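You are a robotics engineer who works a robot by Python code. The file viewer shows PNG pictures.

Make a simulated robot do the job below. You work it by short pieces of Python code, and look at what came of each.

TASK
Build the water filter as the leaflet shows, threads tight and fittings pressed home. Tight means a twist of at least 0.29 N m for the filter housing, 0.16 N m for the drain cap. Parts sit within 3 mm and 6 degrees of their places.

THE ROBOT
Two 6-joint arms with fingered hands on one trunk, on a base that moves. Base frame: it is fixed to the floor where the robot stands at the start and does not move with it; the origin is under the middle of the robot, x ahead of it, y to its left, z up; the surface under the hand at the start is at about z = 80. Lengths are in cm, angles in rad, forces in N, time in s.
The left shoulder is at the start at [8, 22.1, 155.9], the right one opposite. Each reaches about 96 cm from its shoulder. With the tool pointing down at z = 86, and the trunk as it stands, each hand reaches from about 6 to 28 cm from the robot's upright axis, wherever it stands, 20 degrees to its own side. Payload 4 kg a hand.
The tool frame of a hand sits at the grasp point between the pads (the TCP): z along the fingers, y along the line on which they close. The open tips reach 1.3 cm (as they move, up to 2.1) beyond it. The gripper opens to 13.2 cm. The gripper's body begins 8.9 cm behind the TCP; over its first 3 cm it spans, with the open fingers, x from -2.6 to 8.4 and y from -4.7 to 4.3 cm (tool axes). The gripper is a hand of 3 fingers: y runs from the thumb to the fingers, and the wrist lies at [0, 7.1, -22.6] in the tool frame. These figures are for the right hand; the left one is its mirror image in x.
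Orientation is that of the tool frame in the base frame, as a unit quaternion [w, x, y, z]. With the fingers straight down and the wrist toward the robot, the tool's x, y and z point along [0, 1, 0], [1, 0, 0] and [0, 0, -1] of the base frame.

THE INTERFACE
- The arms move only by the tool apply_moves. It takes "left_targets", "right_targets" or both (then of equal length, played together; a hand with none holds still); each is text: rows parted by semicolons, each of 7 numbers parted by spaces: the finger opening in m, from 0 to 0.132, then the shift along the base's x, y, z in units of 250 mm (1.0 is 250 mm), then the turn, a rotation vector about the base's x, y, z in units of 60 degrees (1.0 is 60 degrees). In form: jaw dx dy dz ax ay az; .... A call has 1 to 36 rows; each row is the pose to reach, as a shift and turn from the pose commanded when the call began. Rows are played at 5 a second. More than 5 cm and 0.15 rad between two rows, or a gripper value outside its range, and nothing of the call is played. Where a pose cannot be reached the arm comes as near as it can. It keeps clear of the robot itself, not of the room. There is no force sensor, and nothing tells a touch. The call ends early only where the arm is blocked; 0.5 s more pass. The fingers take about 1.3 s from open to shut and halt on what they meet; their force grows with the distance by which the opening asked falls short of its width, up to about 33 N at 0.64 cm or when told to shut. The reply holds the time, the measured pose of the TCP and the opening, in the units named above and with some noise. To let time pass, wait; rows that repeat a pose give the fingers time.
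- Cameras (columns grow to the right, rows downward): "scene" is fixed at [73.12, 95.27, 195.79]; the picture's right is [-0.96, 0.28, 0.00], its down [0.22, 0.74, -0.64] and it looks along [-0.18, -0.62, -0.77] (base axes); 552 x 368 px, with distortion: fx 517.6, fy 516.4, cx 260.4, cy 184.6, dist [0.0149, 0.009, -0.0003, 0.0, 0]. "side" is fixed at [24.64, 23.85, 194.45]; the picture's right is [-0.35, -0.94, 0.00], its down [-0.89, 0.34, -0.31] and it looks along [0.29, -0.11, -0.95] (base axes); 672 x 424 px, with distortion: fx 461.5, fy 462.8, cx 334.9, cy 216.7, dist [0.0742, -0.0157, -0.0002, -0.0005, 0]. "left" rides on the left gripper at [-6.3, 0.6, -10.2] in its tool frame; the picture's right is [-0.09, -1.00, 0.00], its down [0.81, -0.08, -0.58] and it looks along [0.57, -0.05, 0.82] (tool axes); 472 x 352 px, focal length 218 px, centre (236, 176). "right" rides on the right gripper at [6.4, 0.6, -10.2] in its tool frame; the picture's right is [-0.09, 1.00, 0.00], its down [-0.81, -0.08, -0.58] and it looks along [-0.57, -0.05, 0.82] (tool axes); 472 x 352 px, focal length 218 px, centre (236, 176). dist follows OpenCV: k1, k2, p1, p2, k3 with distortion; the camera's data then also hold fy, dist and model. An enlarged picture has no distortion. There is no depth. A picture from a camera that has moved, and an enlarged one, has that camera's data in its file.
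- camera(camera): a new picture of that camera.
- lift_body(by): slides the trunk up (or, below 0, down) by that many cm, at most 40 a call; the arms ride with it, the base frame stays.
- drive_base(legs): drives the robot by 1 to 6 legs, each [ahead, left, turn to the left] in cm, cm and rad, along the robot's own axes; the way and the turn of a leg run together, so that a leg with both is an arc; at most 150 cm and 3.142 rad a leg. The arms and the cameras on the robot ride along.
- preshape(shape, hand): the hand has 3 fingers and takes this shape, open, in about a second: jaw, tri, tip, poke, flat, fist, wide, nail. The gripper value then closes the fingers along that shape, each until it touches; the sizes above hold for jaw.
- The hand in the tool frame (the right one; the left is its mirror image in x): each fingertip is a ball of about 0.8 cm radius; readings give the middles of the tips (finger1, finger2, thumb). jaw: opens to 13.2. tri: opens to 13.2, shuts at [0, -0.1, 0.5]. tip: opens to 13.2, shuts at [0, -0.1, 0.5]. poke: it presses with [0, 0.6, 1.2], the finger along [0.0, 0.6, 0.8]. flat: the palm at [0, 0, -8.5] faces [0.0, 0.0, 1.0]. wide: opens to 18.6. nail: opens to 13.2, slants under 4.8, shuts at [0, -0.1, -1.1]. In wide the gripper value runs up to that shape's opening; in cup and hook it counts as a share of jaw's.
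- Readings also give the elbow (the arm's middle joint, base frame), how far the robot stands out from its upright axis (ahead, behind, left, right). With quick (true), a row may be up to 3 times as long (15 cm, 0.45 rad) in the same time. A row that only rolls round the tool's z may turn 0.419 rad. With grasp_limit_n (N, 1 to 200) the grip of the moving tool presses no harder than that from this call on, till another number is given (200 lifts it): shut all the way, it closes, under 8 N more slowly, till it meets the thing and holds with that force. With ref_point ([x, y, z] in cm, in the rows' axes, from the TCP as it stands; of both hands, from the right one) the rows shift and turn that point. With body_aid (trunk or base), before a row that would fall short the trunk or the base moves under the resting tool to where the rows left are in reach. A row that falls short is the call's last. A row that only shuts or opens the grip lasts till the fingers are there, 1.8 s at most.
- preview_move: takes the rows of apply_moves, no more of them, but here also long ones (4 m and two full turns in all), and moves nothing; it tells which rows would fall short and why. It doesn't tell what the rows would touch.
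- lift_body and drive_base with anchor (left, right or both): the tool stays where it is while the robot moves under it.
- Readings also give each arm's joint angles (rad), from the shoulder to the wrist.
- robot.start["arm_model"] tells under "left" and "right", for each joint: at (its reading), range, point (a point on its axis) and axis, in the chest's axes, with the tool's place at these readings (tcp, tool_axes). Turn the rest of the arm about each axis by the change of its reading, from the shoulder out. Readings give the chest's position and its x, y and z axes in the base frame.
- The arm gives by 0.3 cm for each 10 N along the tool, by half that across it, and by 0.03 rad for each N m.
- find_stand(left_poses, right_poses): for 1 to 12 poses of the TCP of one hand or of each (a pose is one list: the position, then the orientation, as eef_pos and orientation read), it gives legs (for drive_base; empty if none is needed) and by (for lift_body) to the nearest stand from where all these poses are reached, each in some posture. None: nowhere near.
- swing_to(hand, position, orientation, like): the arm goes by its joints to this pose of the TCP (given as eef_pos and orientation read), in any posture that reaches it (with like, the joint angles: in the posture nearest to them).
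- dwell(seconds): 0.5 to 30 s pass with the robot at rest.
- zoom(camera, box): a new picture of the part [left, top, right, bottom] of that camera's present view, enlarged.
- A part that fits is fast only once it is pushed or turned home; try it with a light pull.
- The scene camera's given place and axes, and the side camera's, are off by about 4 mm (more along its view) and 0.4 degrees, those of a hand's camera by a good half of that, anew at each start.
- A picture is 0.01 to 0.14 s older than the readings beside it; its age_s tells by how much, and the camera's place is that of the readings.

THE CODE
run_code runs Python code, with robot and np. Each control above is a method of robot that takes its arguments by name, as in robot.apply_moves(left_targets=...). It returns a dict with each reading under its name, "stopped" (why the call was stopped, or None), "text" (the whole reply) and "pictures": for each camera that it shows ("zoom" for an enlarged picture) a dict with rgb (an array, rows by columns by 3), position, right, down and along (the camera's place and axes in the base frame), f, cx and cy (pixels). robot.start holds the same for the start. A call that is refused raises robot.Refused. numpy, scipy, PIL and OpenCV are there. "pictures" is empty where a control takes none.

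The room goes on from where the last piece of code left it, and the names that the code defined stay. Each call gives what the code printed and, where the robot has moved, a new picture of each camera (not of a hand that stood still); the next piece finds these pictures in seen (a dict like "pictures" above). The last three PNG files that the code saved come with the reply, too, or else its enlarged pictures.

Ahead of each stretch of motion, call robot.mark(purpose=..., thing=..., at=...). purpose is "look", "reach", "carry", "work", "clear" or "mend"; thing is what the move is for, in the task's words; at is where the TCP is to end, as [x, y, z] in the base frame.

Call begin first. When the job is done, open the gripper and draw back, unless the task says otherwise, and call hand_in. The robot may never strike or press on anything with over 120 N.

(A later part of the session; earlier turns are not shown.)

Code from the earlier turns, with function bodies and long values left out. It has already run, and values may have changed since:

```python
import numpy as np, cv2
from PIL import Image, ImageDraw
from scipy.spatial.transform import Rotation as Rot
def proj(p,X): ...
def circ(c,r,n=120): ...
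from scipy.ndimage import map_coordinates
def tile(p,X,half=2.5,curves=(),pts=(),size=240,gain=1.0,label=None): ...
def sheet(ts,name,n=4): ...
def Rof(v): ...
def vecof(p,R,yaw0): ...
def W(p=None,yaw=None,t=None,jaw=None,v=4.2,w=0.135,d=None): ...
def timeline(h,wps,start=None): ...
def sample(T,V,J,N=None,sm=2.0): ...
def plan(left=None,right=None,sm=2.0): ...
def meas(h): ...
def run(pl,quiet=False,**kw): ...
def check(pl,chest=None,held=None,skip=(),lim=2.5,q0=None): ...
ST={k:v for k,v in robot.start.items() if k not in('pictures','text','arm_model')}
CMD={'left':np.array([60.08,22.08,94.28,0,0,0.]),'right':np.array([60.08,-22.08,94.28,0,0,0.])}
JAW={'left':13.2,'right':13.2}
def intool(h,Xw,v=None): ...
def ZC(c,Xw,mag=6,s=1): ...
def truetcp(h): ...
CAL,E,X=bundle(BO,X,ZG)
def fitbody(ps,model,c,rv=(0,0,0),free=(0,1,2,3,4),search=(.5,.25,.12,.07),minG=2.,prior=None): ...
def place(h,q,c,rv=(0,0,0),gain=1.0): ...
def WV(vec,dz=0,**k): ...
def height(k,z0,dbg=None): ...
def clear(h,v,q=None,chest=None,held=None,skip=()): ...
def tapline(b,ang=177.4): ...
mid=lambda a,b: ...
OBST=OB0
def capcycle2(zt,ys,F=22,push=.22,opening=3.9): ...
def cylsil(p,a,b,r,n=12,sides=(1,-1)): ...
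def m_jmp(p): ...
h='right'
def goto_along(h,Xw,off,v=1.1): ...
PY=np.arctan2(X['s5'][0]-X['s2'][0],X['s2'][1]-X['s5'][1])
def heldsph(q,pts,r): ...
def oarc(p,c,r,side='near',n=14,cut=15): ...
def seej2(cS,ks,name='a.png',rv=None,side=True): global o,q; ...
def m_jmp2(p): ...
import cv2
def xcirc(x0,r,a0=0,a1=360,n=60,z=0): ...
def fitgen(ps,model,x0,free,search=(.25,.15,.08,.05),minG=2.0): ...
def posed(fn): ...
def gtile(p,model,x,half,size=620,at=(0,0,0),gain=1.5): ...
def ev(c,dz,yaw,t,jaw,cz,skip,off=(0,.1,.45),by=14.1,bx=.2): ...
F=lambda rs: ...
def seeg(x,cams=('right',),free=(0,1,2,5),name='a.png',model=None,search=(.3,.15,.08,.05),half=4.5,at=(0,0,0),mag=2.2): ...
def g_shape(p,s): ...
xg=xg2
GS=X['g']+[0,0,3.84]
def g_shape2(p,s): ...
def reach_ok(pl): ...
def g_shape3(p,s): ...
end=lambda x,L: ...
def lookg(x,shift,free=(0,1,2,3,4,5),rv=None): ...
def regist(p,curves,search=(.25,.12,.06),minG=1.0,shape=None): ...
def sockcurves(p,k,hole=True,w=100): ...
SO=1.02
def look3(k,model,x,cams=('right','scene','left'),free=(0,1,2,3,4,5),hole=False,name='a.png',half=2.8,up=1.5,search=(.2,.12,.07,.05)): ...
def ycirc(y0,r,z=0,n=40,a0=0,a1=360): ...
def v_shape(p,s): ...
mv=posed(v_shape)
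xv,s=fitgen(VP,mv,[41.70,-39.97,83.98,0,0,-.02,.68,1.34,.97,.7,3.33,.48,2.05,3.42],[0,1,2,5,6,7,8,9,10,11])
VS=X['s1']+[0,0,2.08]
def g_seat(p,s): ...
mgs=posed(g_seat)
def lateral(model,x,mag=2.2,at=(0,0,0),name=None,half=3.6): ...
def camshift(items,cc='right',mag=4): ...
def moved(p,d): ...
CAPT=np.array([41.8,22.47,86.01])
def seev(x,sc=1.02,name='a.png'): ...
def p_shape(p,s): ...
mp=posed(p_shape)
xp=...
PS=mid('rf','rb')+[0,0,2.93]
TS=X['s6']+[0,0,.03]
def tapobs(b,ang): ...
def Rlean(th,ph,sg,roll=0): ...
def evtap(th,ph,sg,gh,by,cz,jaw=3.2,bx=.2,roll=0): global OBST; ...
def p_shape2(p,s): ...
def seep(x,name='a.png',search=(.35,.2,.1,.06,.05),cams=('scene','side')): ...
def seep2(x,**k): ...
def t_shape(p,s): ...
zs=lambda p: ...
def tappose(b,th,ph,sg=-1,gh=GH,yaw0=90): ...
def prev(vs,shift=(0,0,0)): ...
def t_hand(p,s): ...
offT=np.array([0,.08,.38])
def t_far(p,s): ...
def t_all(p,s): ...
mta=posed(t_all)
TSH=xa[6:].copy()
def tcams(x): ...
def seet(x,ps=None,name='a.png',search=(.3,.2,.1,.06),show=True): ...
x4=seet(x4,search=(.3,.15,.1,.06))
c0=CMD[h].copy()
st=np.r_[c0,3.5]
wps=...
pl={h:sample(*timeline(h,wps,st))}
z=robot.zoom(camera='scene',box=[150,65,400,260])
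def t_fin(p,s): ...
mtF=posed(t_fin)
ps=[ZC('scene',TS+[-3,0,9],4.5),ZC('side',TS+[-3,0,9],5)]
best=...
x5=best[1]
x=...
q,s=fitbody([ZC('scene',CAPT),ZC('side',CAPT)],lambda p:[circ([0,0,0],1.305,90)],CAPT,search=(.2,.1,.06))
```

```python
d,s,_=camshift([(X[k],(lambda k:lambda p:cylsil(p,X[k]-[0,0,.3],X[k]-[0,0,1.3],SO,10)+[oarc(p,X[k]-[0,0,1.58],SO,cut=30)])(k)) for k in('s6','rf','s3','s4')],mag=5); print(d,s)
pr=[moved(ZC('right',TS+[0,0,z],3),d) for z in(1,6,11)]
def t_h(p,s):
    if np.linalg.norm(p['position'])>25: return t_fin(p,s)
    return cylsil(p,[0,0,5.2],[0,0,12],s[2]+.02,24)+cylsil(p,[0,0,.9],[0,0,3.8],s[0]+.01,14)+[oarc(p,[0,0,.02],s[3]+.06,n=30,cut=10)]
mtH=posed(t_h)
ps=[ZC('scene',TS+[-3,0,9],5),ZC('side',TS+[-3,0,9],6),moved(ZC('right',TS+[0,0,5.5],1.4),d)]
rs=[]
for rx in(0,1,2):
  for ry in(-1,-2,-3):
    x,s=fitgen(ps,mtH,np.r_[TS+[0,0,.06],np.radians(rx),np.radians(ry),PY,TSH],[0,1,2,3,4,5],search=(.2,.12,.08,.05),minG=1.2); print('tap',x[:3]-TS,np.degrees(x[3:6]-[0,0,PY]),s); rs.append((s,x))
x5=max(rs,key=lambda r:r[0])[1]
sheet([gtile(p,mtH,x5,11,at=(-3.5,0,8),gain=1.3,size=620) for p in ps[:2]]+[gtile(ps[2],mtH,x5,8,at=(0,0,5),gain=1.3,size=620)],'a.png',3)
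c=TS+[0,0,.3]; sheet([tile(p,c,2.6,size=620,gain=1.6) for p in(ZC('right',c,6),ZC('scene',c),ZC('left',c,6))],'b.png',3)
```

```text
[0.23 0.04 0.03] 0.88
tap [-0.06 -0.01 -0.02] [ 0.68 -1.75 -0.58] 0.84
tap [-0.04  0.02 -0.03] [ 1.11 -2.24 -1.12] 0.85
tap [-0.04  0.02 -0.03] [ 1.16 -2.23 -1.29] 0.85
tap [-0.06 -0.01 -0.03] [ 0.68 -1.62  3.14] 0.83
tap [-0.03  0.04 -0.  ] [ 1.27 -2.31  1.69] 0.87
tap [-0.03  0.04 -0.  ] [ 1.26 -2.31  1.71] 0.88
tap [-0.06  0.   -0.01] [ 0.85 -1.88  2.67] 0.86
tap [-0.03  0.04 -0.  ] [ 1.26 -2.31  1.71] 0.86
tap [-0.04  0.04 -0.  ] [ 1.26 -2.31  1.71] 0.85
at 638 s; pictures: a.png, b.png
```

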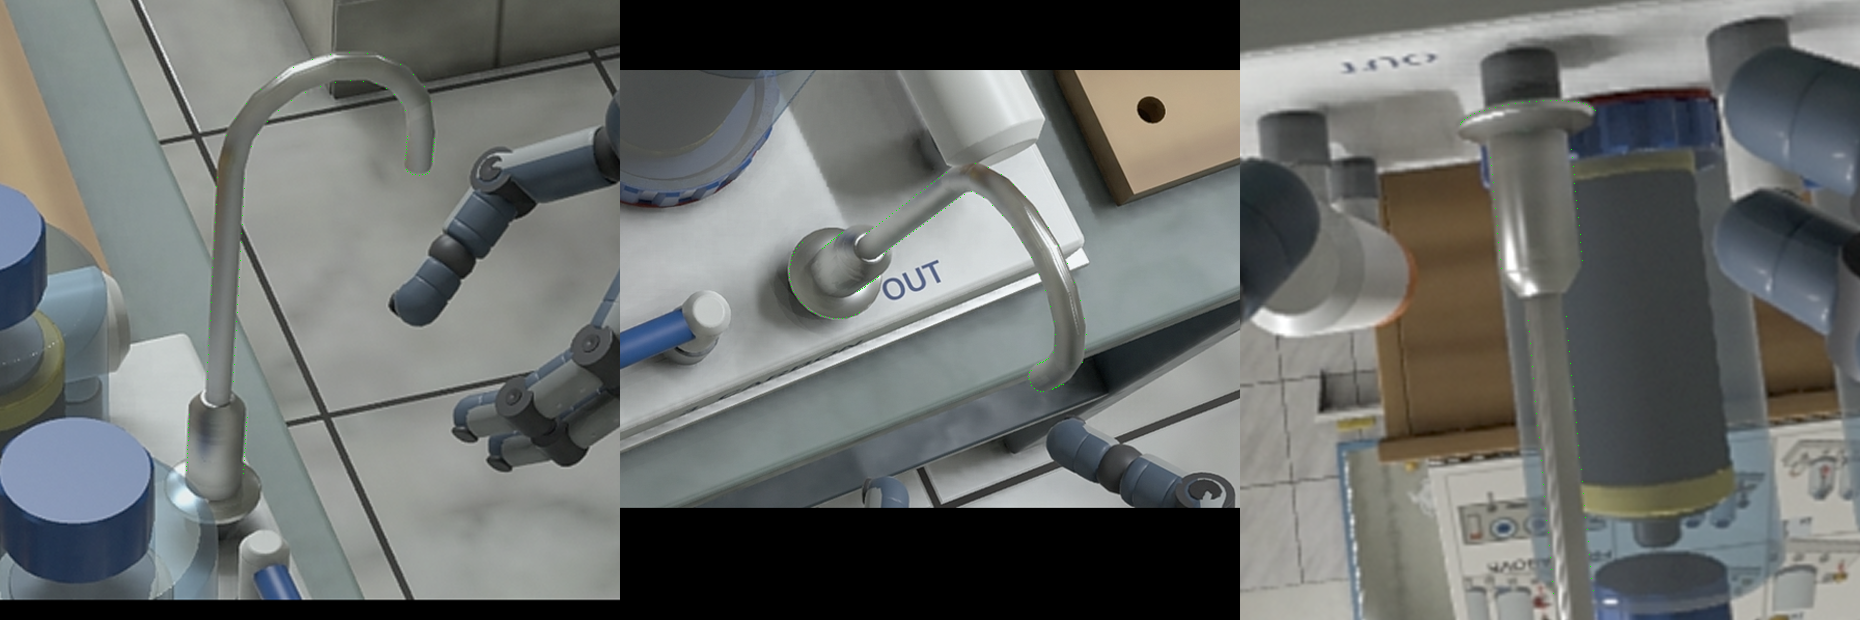

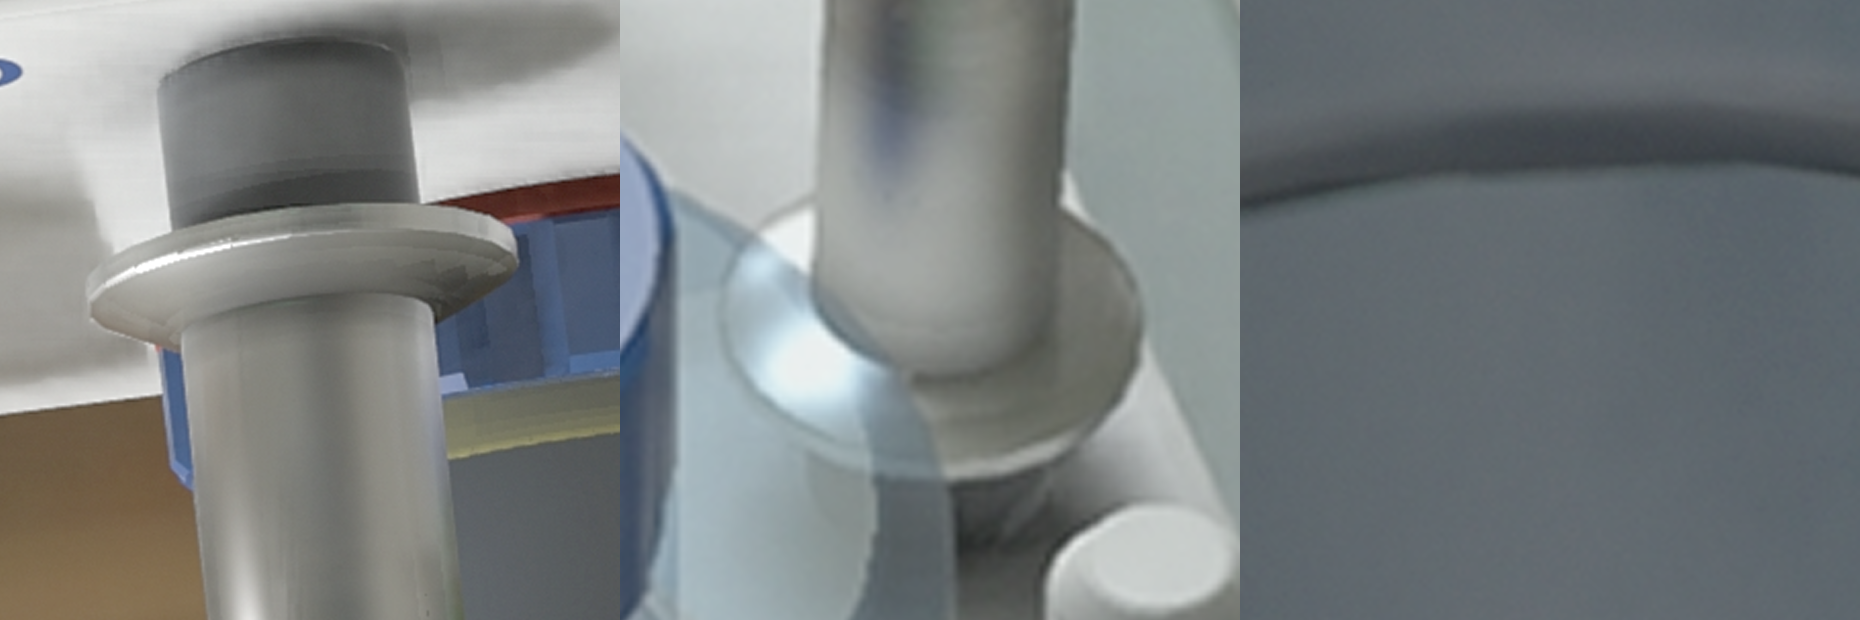

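```python
Rt=Rot.from_rotvec(x5[3:6]); spout=x5[:3]+Rt.apply([-6.98,0,13.37])
OBST['hook']=('line',[x5[:3]+Rt.apply(p) for p in tapline([0,0,0],180)],.55)
G5=x5[:3]+Rt.apply([0,0,2.55])
for th,ph_ in((60,181),(66,184),(66,188),(70,188)):
    R=Rlean(th,ph_,-1); v=vecof(G5-R@offT,R,90); c=clear(h,np.r_[v,3.4])[0]
    print(th,ph_,np.round(v,1),'spout in tool',np.round(intool(h,spout,v),1),{k:round(float(c[k][0]),1) for k in('hook','tap','tapf','J45','P','plate','table')},prev([v+[-5,0,2,0,0,0],v,v-[0,0,1,0,0,0],v+[-9,0,.5,0,0,0]]))
```

```text
60 181 [ 39.3 -12.9  88.3  91.    1.  -60. ] spout in tool [ -5.4  -0.4 -11.3] {'hook': 1.2, 'tap': 0.5, 'tapf': 0.3, 'J45': 1.4, 'P': 2.5, 'plate': 2.2, 'table': 6.2} every row is in reach
66 184 [ 39.3 -12.9  88.3  94.    4.6 -65.8] spout in tool [ -6.6   0.  -10.7] {'hook': 1.2, 'tap': 0.5, 'tapf': 0.3, 'J45': 1.6, 'P': 2.5, 'plate': 2.1, 'table': 6.1} every row is in reach
66 188 [ 39.3 -12.9  88.3  98.    9.2 -65.4] spout in tool [ -6.6   0.5 -10.7] {'hook': 1.2, 'tap': 0.5, 'tapf': 0.3, 'J45': 1.8, 'P': 2.3, 'plate': 2.1, 'table': 6.1} every row is in reach
70 188 [ 39.3 -12.9  88.3  98.    9.7 -69.3] spout in tool [ -7.4   0.5 -10.2] {'hook': 1.2, 'tap': 0.5, 'tapf': 0.2, 'J45': 1.8, 'P': 2.3, 'plate': 2.1, 'table': 6.1} every row is in reach
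at 638 s; pictures: scene, side
```

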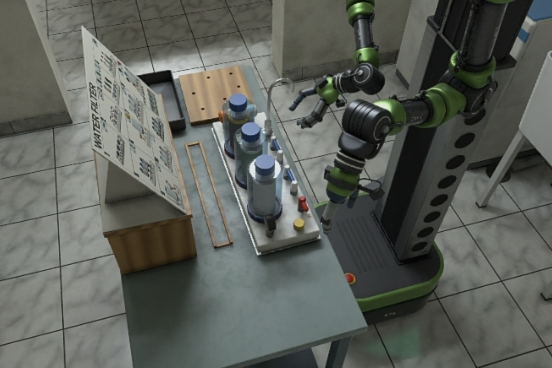

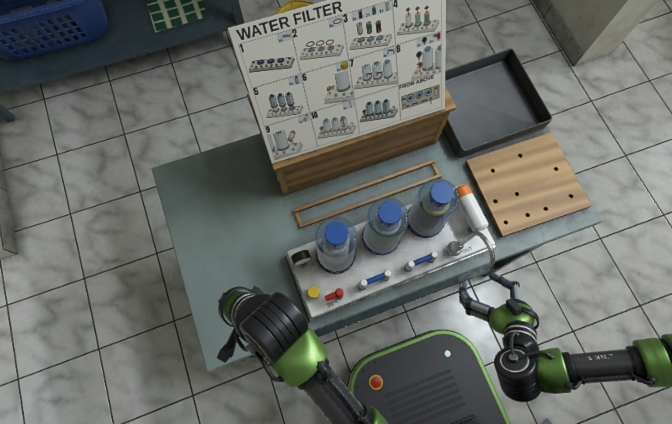

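```python
R=Rlean(70,184,-1); vT2=vecof(G5-R@offT-[0,.15,.05],R,90); ph=vT2.copy(); ph[:3]-=R[:,2]*4.2
robot.mark(purpose='mend',thing='tap',at=list(np.round(vT2[:3],1)))
pl=plan(right=[WV(ph,jaw=3.4,v=1.8,w=.1)]); check(pl,lim=3); assert reach_ok(pl); run(pl)
SOCK=lambda ks:[(X[k],(lambda k:lambda p:cylsil(p,X[k]-[0,0,.45],X[k]-[0,0,1.3],SO,10)+[oarc(p,X[k]-[0,0,1.55],SO,cut=30)])(k)) for k in ks]
d,o=lateral(mtH,x5,mag=1.3,at=(0,0,4),name='a.png',half=7); gp=o+(G5-x5[:3])@Rof(CMD[h]); print('grip point',gp)
```

```text
right rows 6 ikerr 0.00 margin 0.25 (row 0 joint 4) maxdq 0.08 qend [-1.2  -0.38  1.4  -1.19 -1.67  0.38] {'tap': (2.3, 5, 10), 'hook': (2.6, 5, 10)}
arm-arm 19.3
right cmd [ 35.35 -13.33  89.65  94.     4.88 -69.83] err [ 0.03  0.08  0.09 -0.23 -0.28  0.44] grip 3.31 q [-1.23 -0.39  1.42 -1.18 -1.69  0.37]
t 639.4 chest [0.09, -1.24, 154.59]
seen shift [ 0.   -0.03 -0.  ] 0.75 in tool [2.43 0.13 5.81] by cmd [2.31 0.28 5.54]
grip point [0.07 0.08 4.84]
at 639 s; pictures: scene, right, side, a.png
```

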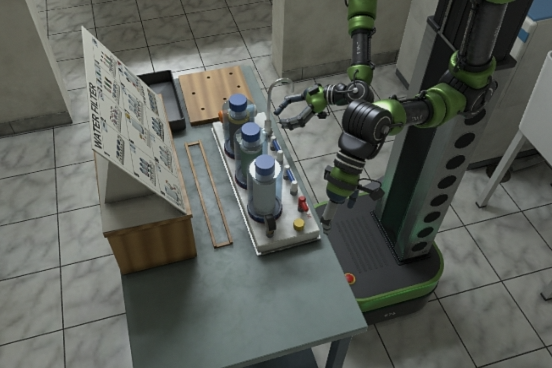

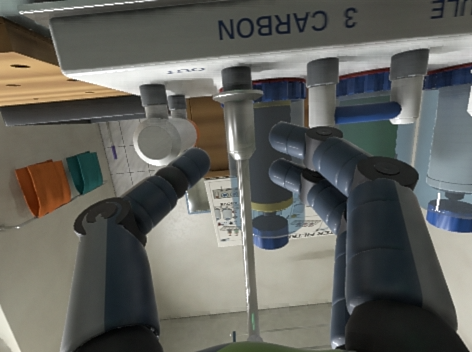

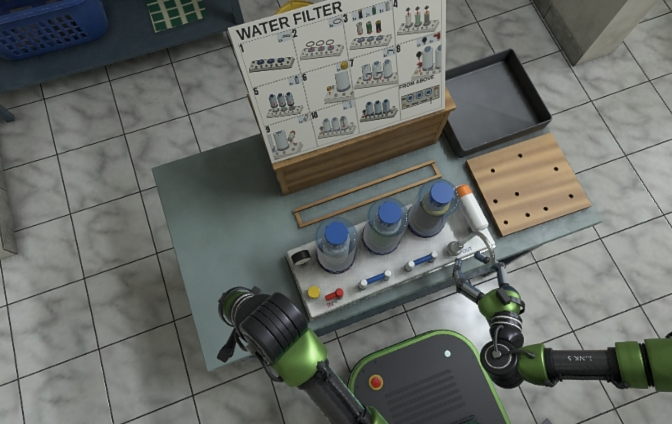

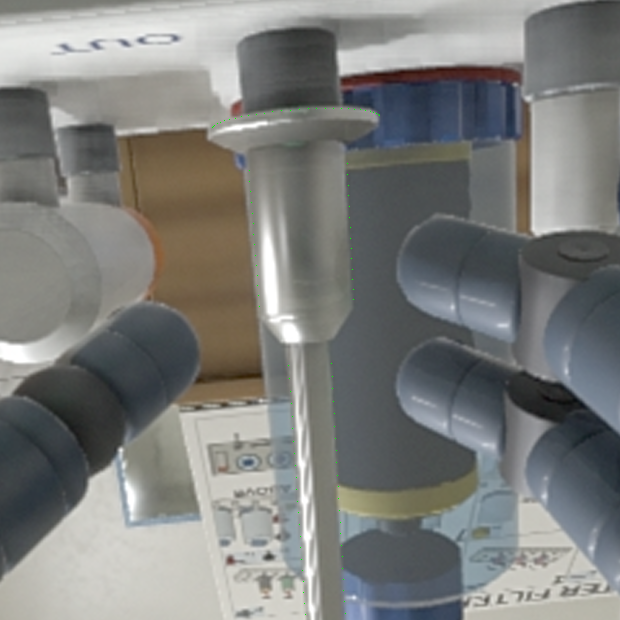

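```python
SK=[(X[k],(lambda k:lambda p:cylsil(p,X[k]-[0,0,.1],X[k]-[0,0,1.3],SO,10)+[oarc(p,X[k],SO,cut=30)])(k)) for k in('s5','s4','rf')]
dc,s,_=camshift(SK,mag=4); vt=np.r_[truetcp(h)+dc,CMD[h][3:]]; print(dc,s,'true-cmd',vt[:3]-CMD[h][:3],intool(h,G5,vt))
goto_along(h,G5-dc,offT,v=1.1)
dc,s,_=camshift(SK,mag=4); vt=np.r_[truetcp(h)+dc,CMD[h][3:]]; gp=intool(h,G5,vt); print(dc,s,'true-cmd',vt[:3]-CMD[h][:3],gp)
d,o=lateral(mtH,x5,mag=1.2,at=(0,0,3),name='a.png',half=6); print('grip point',o+(G5-x5[:3])@Rof(CMD[h]))
c=G5; sheet([tile(ZC(cc,c),c,5,size=620) for cc in('scene','side')],'b.png',2)
```

```text
[ 0.15  0.02 -0.03] 0.77 true-cmd [-0.07  0.12  0.17] [0.09 0.1  4.69]
[ 0.06 -0.11  0.02] 0.82 true-cmd [-0.07  0.16  0.14] [-0.02  0.04  0.37]
seen shift [ 0.01  0.07 -0.05] 0.73 in tool [2.34 0.05 1.42] by cmd [2.22 0.26 1.24]
grip point [-0.02 -0.    0.45]
at 641 s; pictures: scene, right, side, a.png, b.png
```

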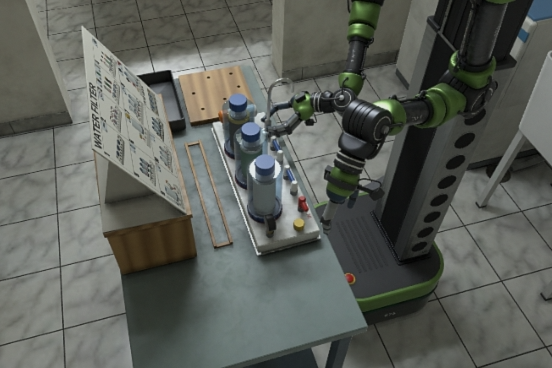

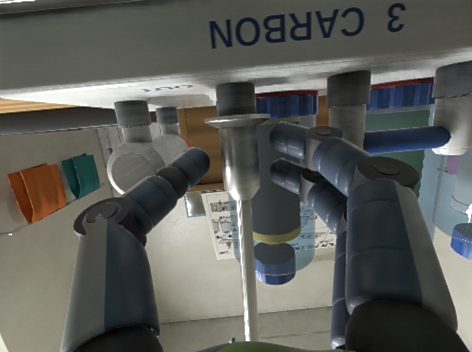

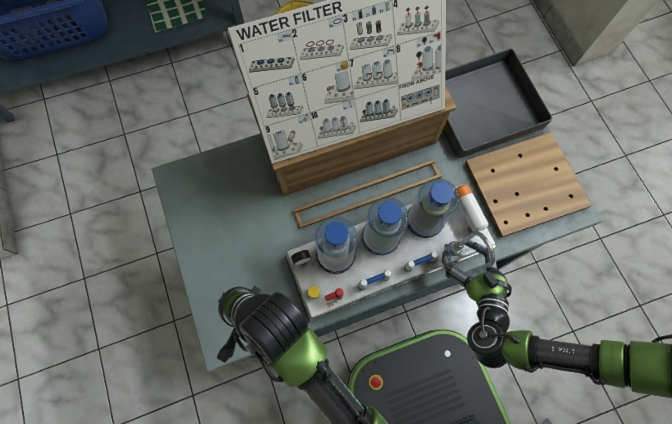

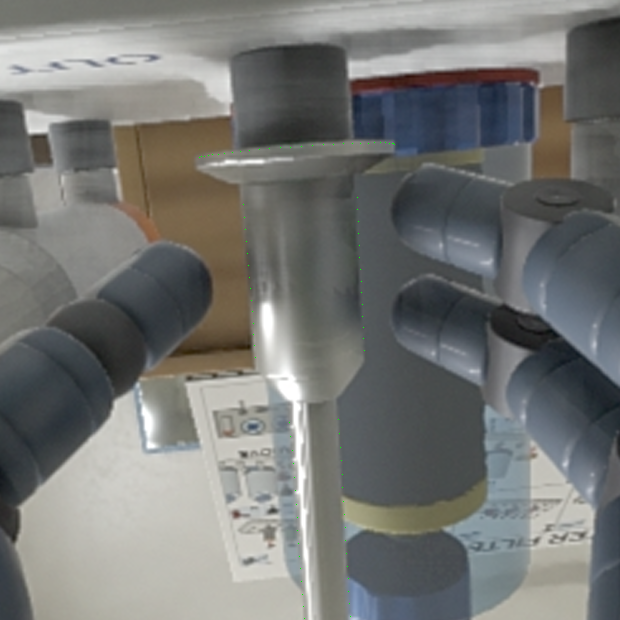

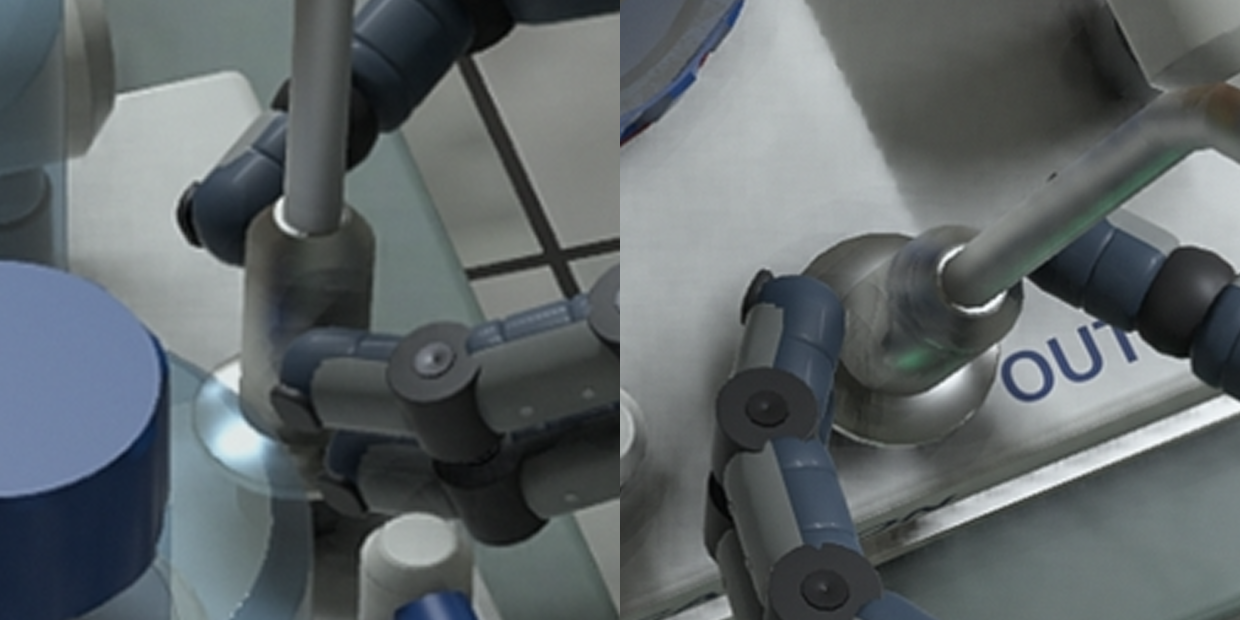

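```python
FL=[]
def flange(label):
    c=X['s6']+[0,0,-.2]; p=ZC('right',c,4); p,sh,s=regist(p,cylsil(p,X['s6']-[0,0,.4],X['s6']-[0,0,1.3],SO,10)+[oarc(p,X['s6']-[0,0,1.55],SO,cut=30)],search=(.3,.15,.06))
    FL.append(tile(p,c,2.2,size=460,gain=1.6,label=label,curves=[oarc(p,X['s6'],SO,cut=5)])); sheet(FL[-4:],'b.png',4)
def tapnow(x,label):
    dc,s,_=camshift(SK,mag=4); vt=truetcp(h)+dc
    ps=[ZC('scene',TS+[-3,0,9],5),ZC('side',TS+[-3,0,9],6),moved(ZC('right',TS+[0,0,5.5],1.15),dc)]
    def f(p,s):
        if np.linalg.norm(p['position'])>25: return t_all(p,s)
        return cylsil(p,[0,0,5.2],[0,0,12],s[2]+.02,24)+[oarc(p,[0,0,.02],s[3]+.06,n=30,cut=10)]
    m=posed(f); rs=[]
    for r0 in([0,0],[1.2,-2.3],[-1.2,-2.3],[0,2]):
        x1,s=fitgen(ps,m,np.r_[x[:3],np.radians(r0),PY,TSH],[0,1,2,3,4,5],search=(.3,.15,.08,.05),minG=1.5); rs.append((s,x1))
    s,x=max(rs,key=lambda r:r[0]); print(label,'base',x[:3]-TS,'rot',np.degrees(x[3:6]-[0,0,PY]),s,[r[0] for r in rs],'true-cmd',vt-CMD[h][:3],'err',meas(h)-CMD[h],ST['right_fingertips'])
    sheet([gtile(p,m,x,11,at=(-3.5,0,8),gain=1.3,size=620) for p in ps[:2]]+[gtile(ps[2],m,x,8,at=(0,0,5),gain=1.3,size=620)],'a.png',3); flange(label); return x
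x6=tapnow(x5,'open')
v=CMD[h].copy(); v[:3]+=[.06,.02,0]
run({h:np.array([np.r_[v,JAW[h]],np.r_[v,0]])},quiet=True,grasp_limit_n=30)
x6=tapnow(x6,'shut')
```

```text
open base [-0.04  0.   -0.02] rot [ 1.14 -2.28  1.66] 0.91 [0.81, 0.91, 0.89, 0.8] true-cmd [-0.07  0.16  0.15] err [ 0.07  0.15  0.03 -0.23 -0.28  0.44] [[1.19, 2.49, 0.51], [-1.21, 2.49, 0.52], [0.0, -2.62, 0.46]]
shut base [ 0.11  0.07 -0.13] rot [-0.82  1.21  5.28] 0.82 [0.78, 0.81, 0.81, 0.82] true-cmd [-0.02  0.18  0.19] err [ 0.08  0.16  0.13 -0.23 -0.28  0.44] [[1.12, 1.59, 0.51], [-1.21, 1.47, 0.51], [0.09, -1.41, 0.21]]
at 643 s; pictures: scene, right, side, a.png, b.png
```

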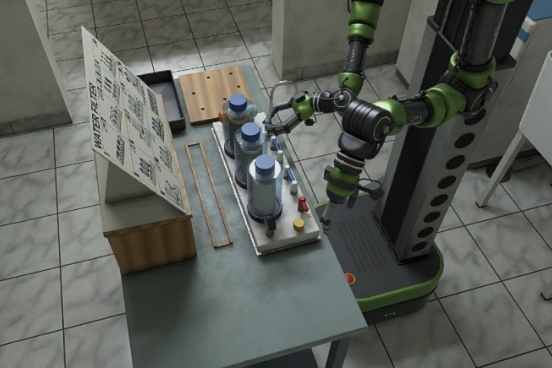

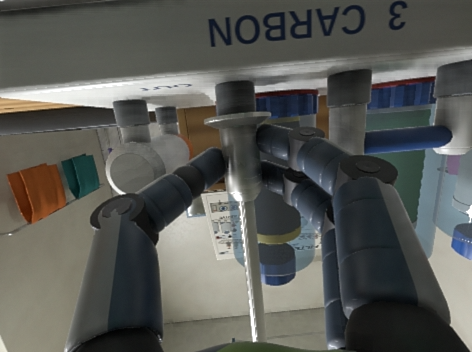

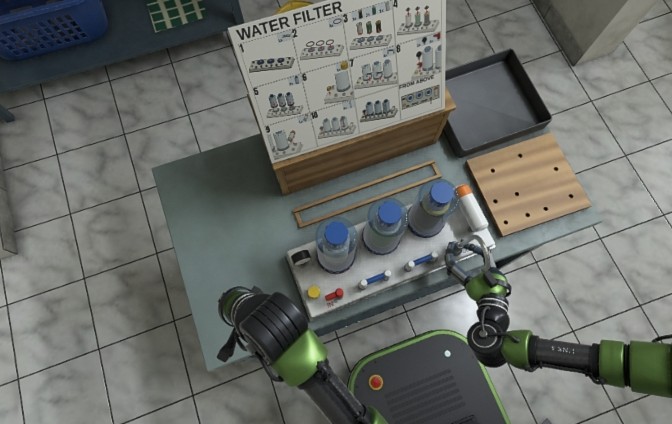

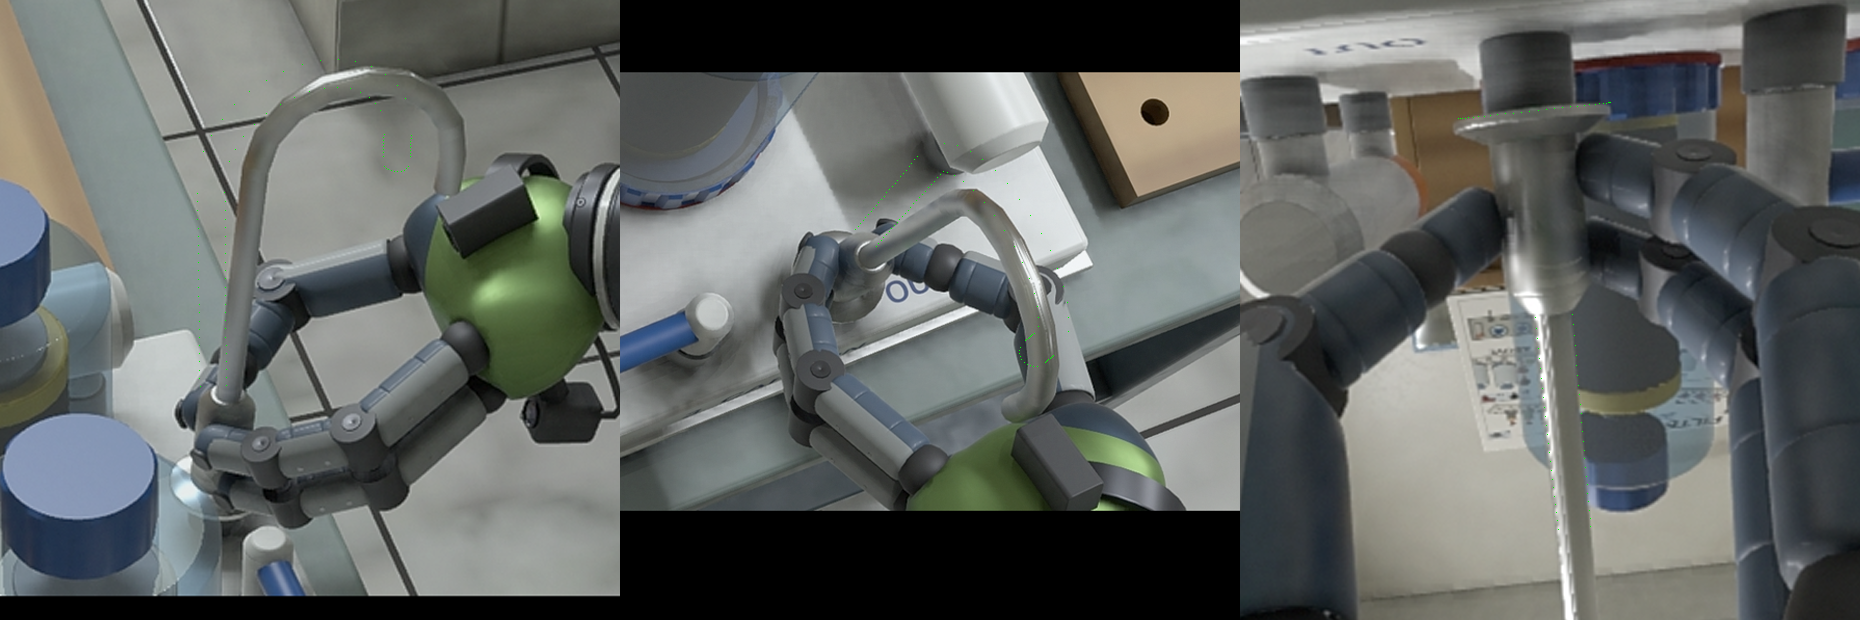

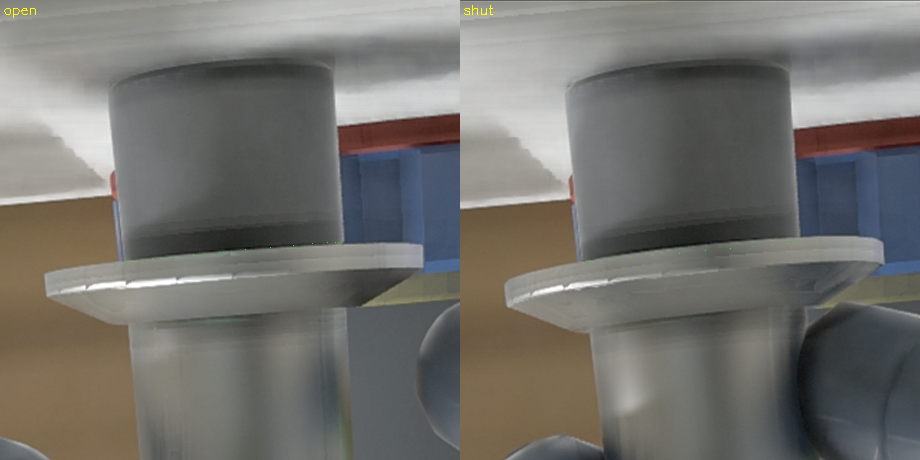

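```python
def tapnow(x,label,starts=([0,0],[1.2,-2.3],[-1.2,-2.3],[-1,-5],[-1,-7],[0,2])):
    dc,s,_=camshift(SK,mag=4); vt=truetcp(h)+dc
    ps=[ZC('scene',TS+[-3,0,9],5),ZC('side',TS+[-3,0,9],5.5),moved(ZC('right',TS+[0,0,5.5],1.15),dc)]
    def f(p,s):
        if np.linalg.norm(p['position'])>25: return t_all(p,s)
        return cylsil(p,[0,0,5.2],[0,0,12],s[2]+.02,24)+[oarc(p,[0,0,.02],s[3]+.06,n=30,cut=10)]
    m=posed(f); rs=[]
    def score(x):
        tot=0
        for p in ps[:2]:
            g=cv2.GaussianBlur(p['rgb'].astype('float32'),(0,0),1.2); G=np.sqrt((cv2.Sobel(g,cv2.CV_32F,1,0)**2+cv2.Sobel(g,cv2.CV_32F,0,1)**2).sum(2))
            uv=np.vstack([proj(p,c) for c in m(p,x)]); tot+=np.mean(np.minimum(map_coordinates(G,[uv[:,1]-.5,uv[:,0]-.5],order=1),80))
        return round(float(tot),1)
    for r0 in starts:
        x1,s=fitgen(ps,m,np.r_[x[:3],np.radians(r0),PY,TSH],[0,1,2,3,4,5],search=(.4,.25,.15,.08,.05),minG=1.5); rs.append((score(x1),x1))
    s,x=max(rs,key=lambda r:r[0]); print(label,'base',x[:3]-TS,'rot',np.degrees(x[3:6]-[0,0,PY]),s,[r[0] for r in rs],'true-cmd',vt-CMD[h][:3],'err',meas(h)-CMD[h],ST['right_fingertips'])
    sheet([gtile(p,m,x,11,at=(-3.5,0,8),gain=1.3,size=620) for p in ps[:2]]+[gtile(ps[2],m,x,8,at=(0,0,5),gain=1.3,size=620)],'a.png',3); flange(label); return x
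x6=tapnow(np.r_[TS,0,0,0],'shut')
```

```text
shut base [-0.07  0.02  0.02] rot [-0.47 -4.41 -5.47] 149.6 [74.1, 86.3, 95.8, 149.6, 88.7, 78.0] true-cmd [-0.02  0.18  0.19] err [ 0.08  0.16  0.13 -0.23 -0.28  0.44] [[1.12, 1.59, 0.51], [-1.21, 1.47, 0.51], [0.09, -1.41, 0.21]]
at 643 s; pictures: a.png, b.png
```

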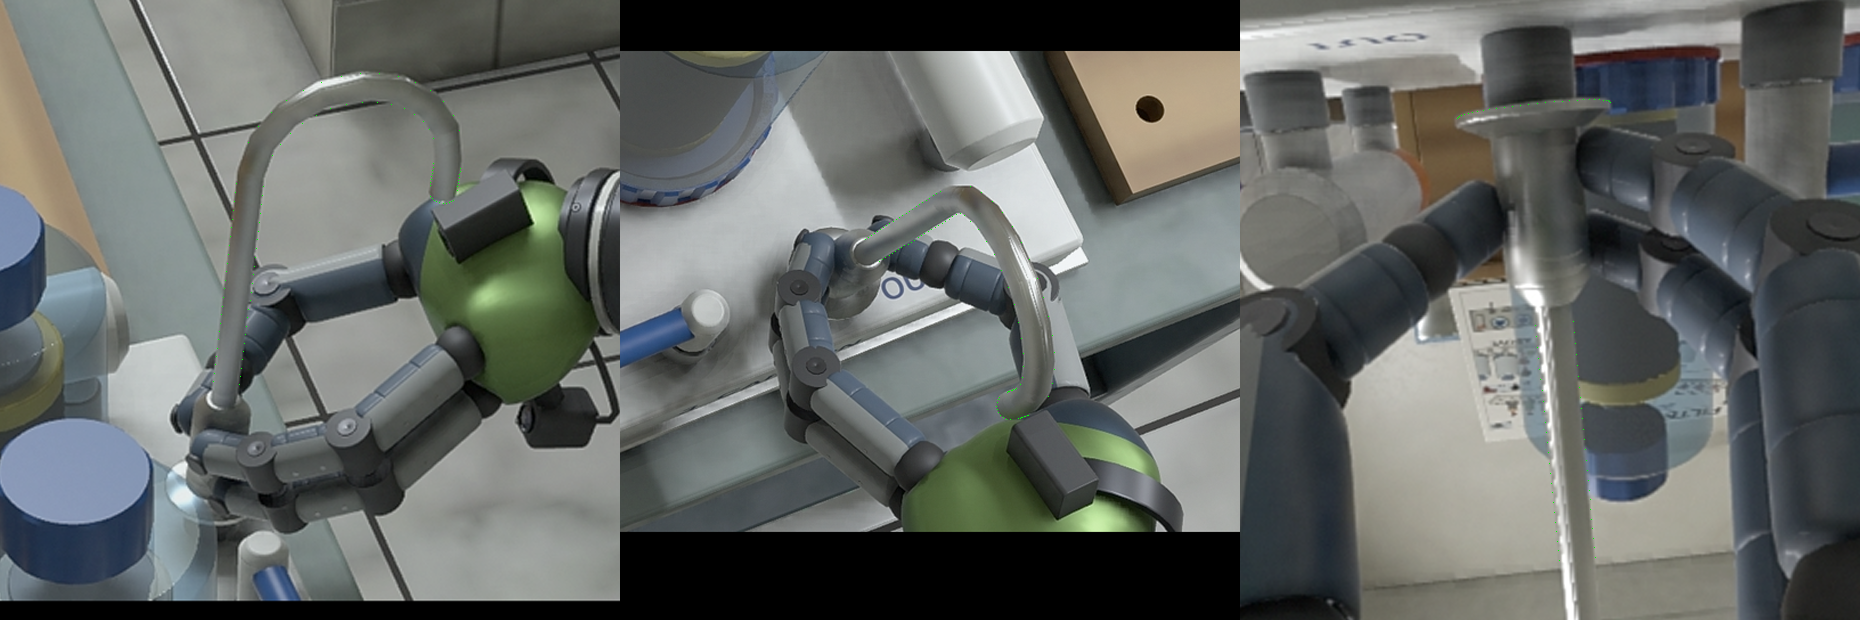

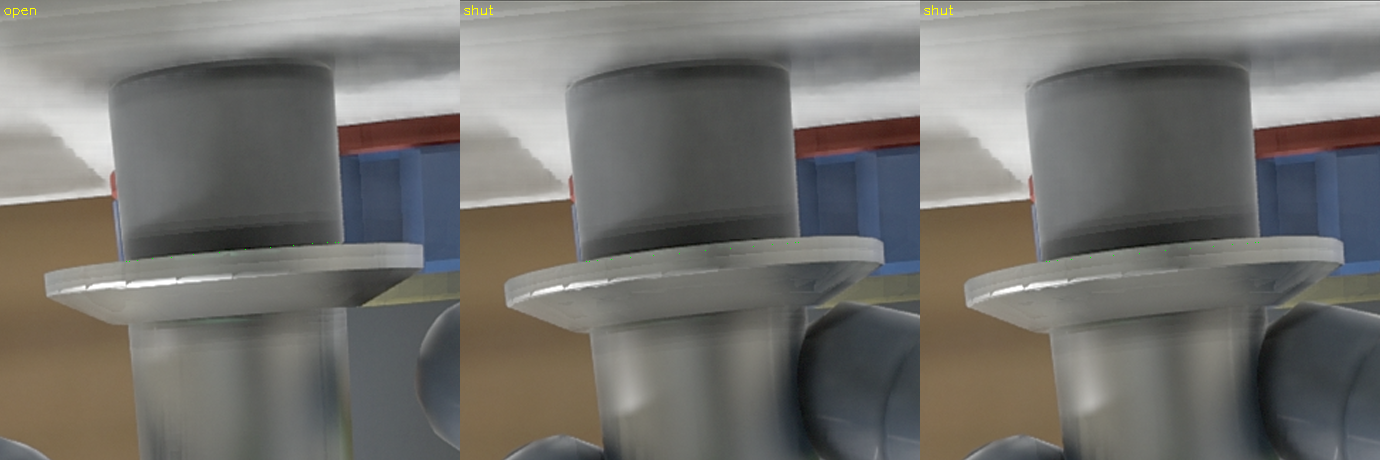

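```python
v=place(h,x6[:6],TS+[0,0,.03],(0,0,PY)); print(v); pl=plan(right=[WV(v,v=.3,w=.04)],sm=1); assert reach_ok(pl); run(pl,quiet=True)
x6=tapnow(np.r_[TS,0,0,0],'righted',starts=([0,0],[0,-1.5],[0,-3],[1,0]))
run(plan(right=[W(d=[0,0,.22],v=.2)],sm=1),quiet=True)
x7=tapnow(np.r_[TS+[0,0,.1],0,0,0],'pulled',starts=([0,0],[0,-1.5],[0,-3],[1,0]))
```

```text
[ 39.71 -13.07  88.12  98.83  11.25 -64.7 ]
righted base [-0.06  0.01 -0.03] rot [ 0.01 -1.37 -0.47] 144.9 [144.9, 144.9, 144.9, 144.9] true-cmd [-0.03  0.23  0.05] err [-0.04  0.04  0.08 -0.5  -0.35  0.02] [[1.12, 1.59, 0.51], [-1.21, 1.47, 0.51], [0.01, -1.37, 0.16]]
pulled base [-0.07  0.01  0.17] rot [ 0.32 -1.69 -0.62] 144.4 [144.4, 144.4, 144.4, 144.4] true-cmd [-0.07  0.2   0.04] err [-0.1   0.19  0.2  -0.37 -0.15  0.05] [[1.12, 1.59, 0.51], [-1.21, 1.47, 0.51], [0.01, -1.37, 0.16]]
at 645 s; pictures: scene, right, side, a.png, b.png
```

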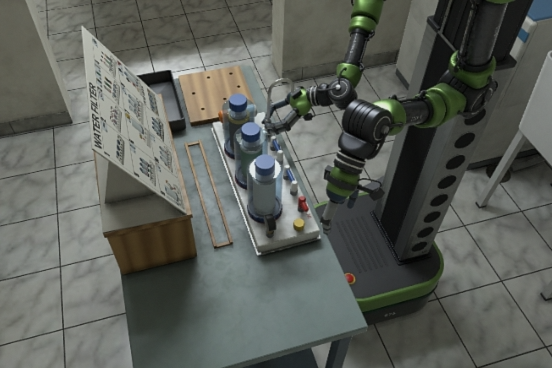

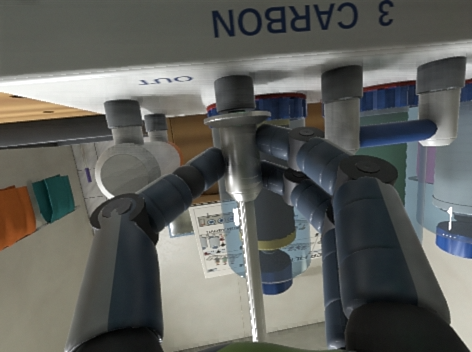

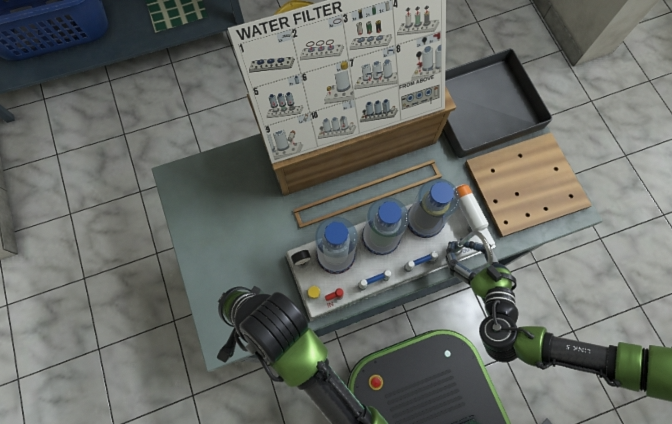

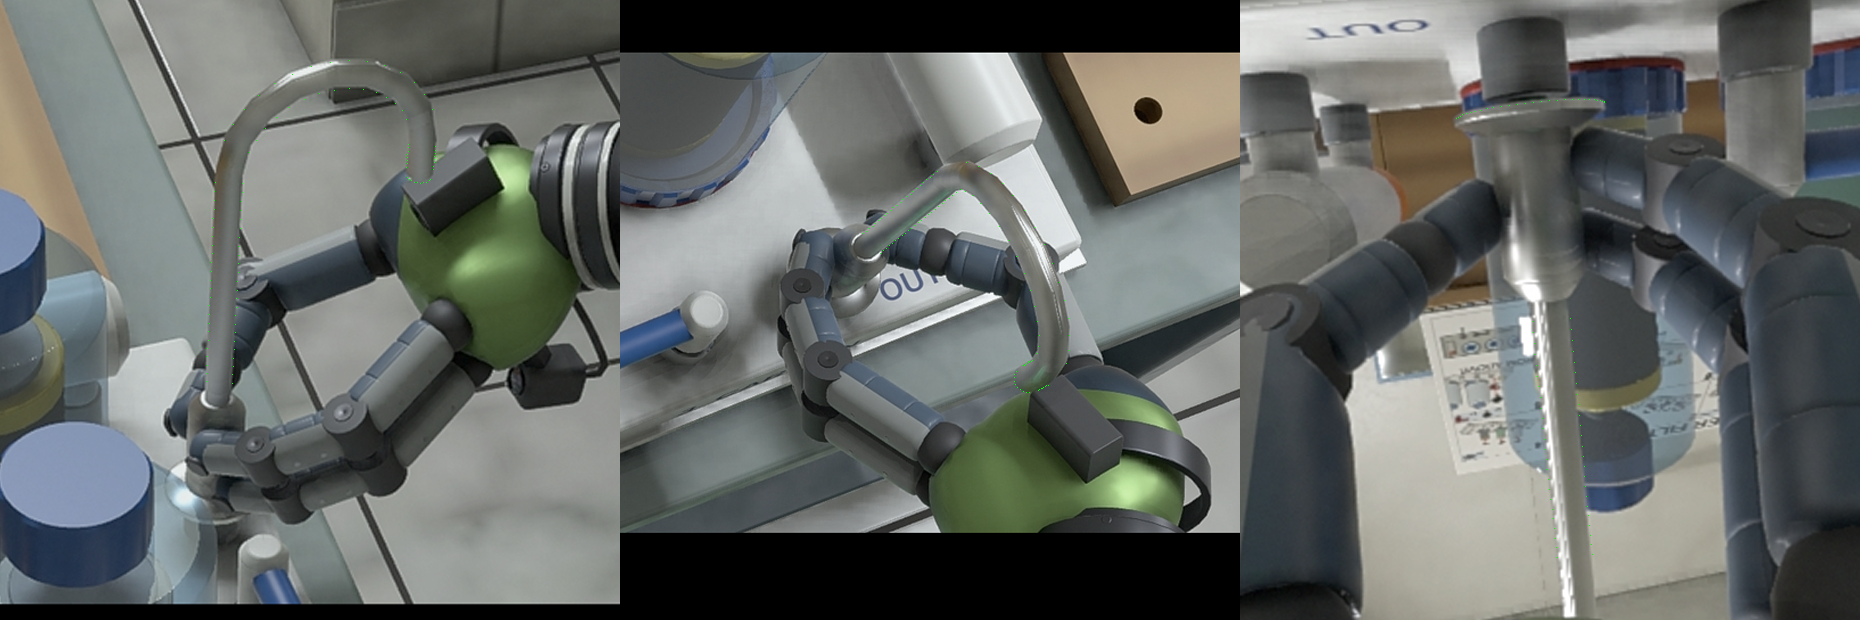

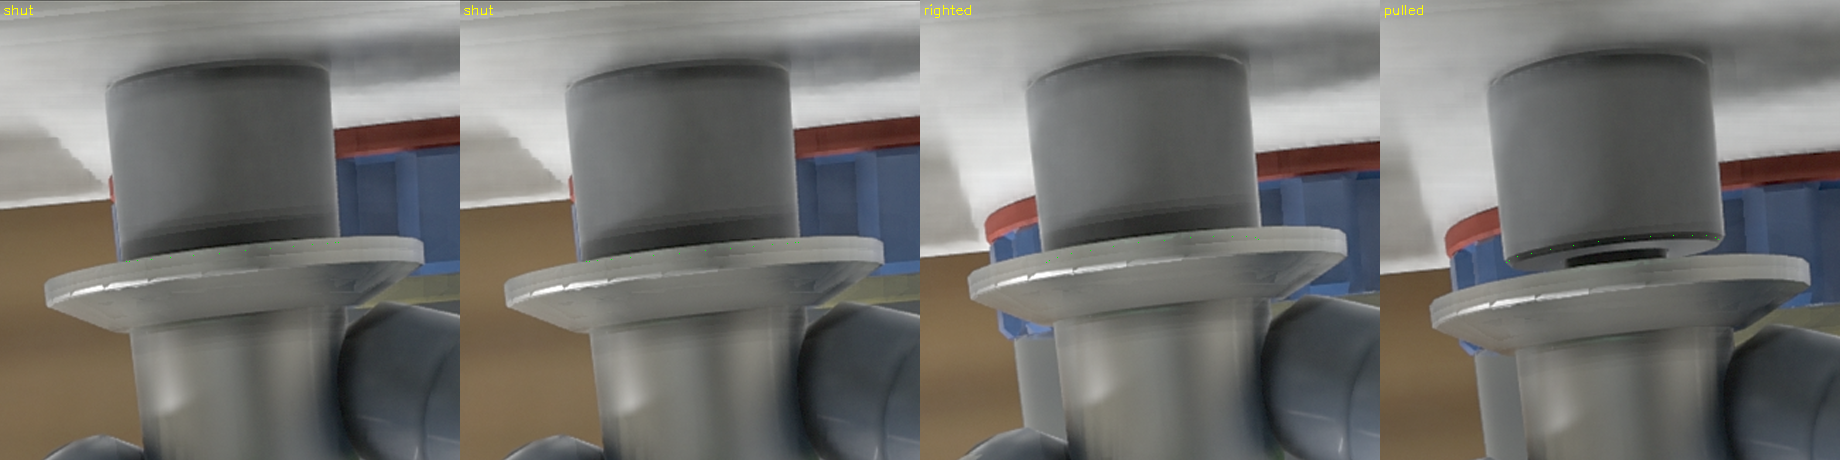

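```python
v=place(h,x7[:6],TS+[0,0,.14],(0,0,PY)); v2=v.copy(); v2[:3]+=[.11,0,-.62]
pl=plan(right=[WV(v,v=.3,w=.03),WV(v2,v=.3)],sm=1); assert reach_ok(pl); run(pl,quiet=True)
x8=tapnow(np.r_[TS,0,0,0],'pressed',starts=([0,0],[0,-1.5],[0,1.5],[1,0]))
cs=[X[k]+[0,0,.05] for k in('rf','rb','s5','s4','s3','s2')]; sheet([tile(ZC('right',c,6),c,1.7,size=420,gain=1.5) for c in cs],'c.png',3)
```

```text
pressed base [-0.03 -0.01 -0.07] rot [0.15 0.06 0.08] 145.9 [145.8, 145.8, 145.9, 145.8] true-cmd [-0.16  0.17  0.34] err [-0.26  0.11  0.42 -0.4  -0.19 -0.28] [[1.12, 1.59, 0.51], [-1.21, 1.47, 0.51], [0.01, -1.37, 0.16]]
at 647 s; pictures: scene, right, side, a.png, b.png, c.png
```

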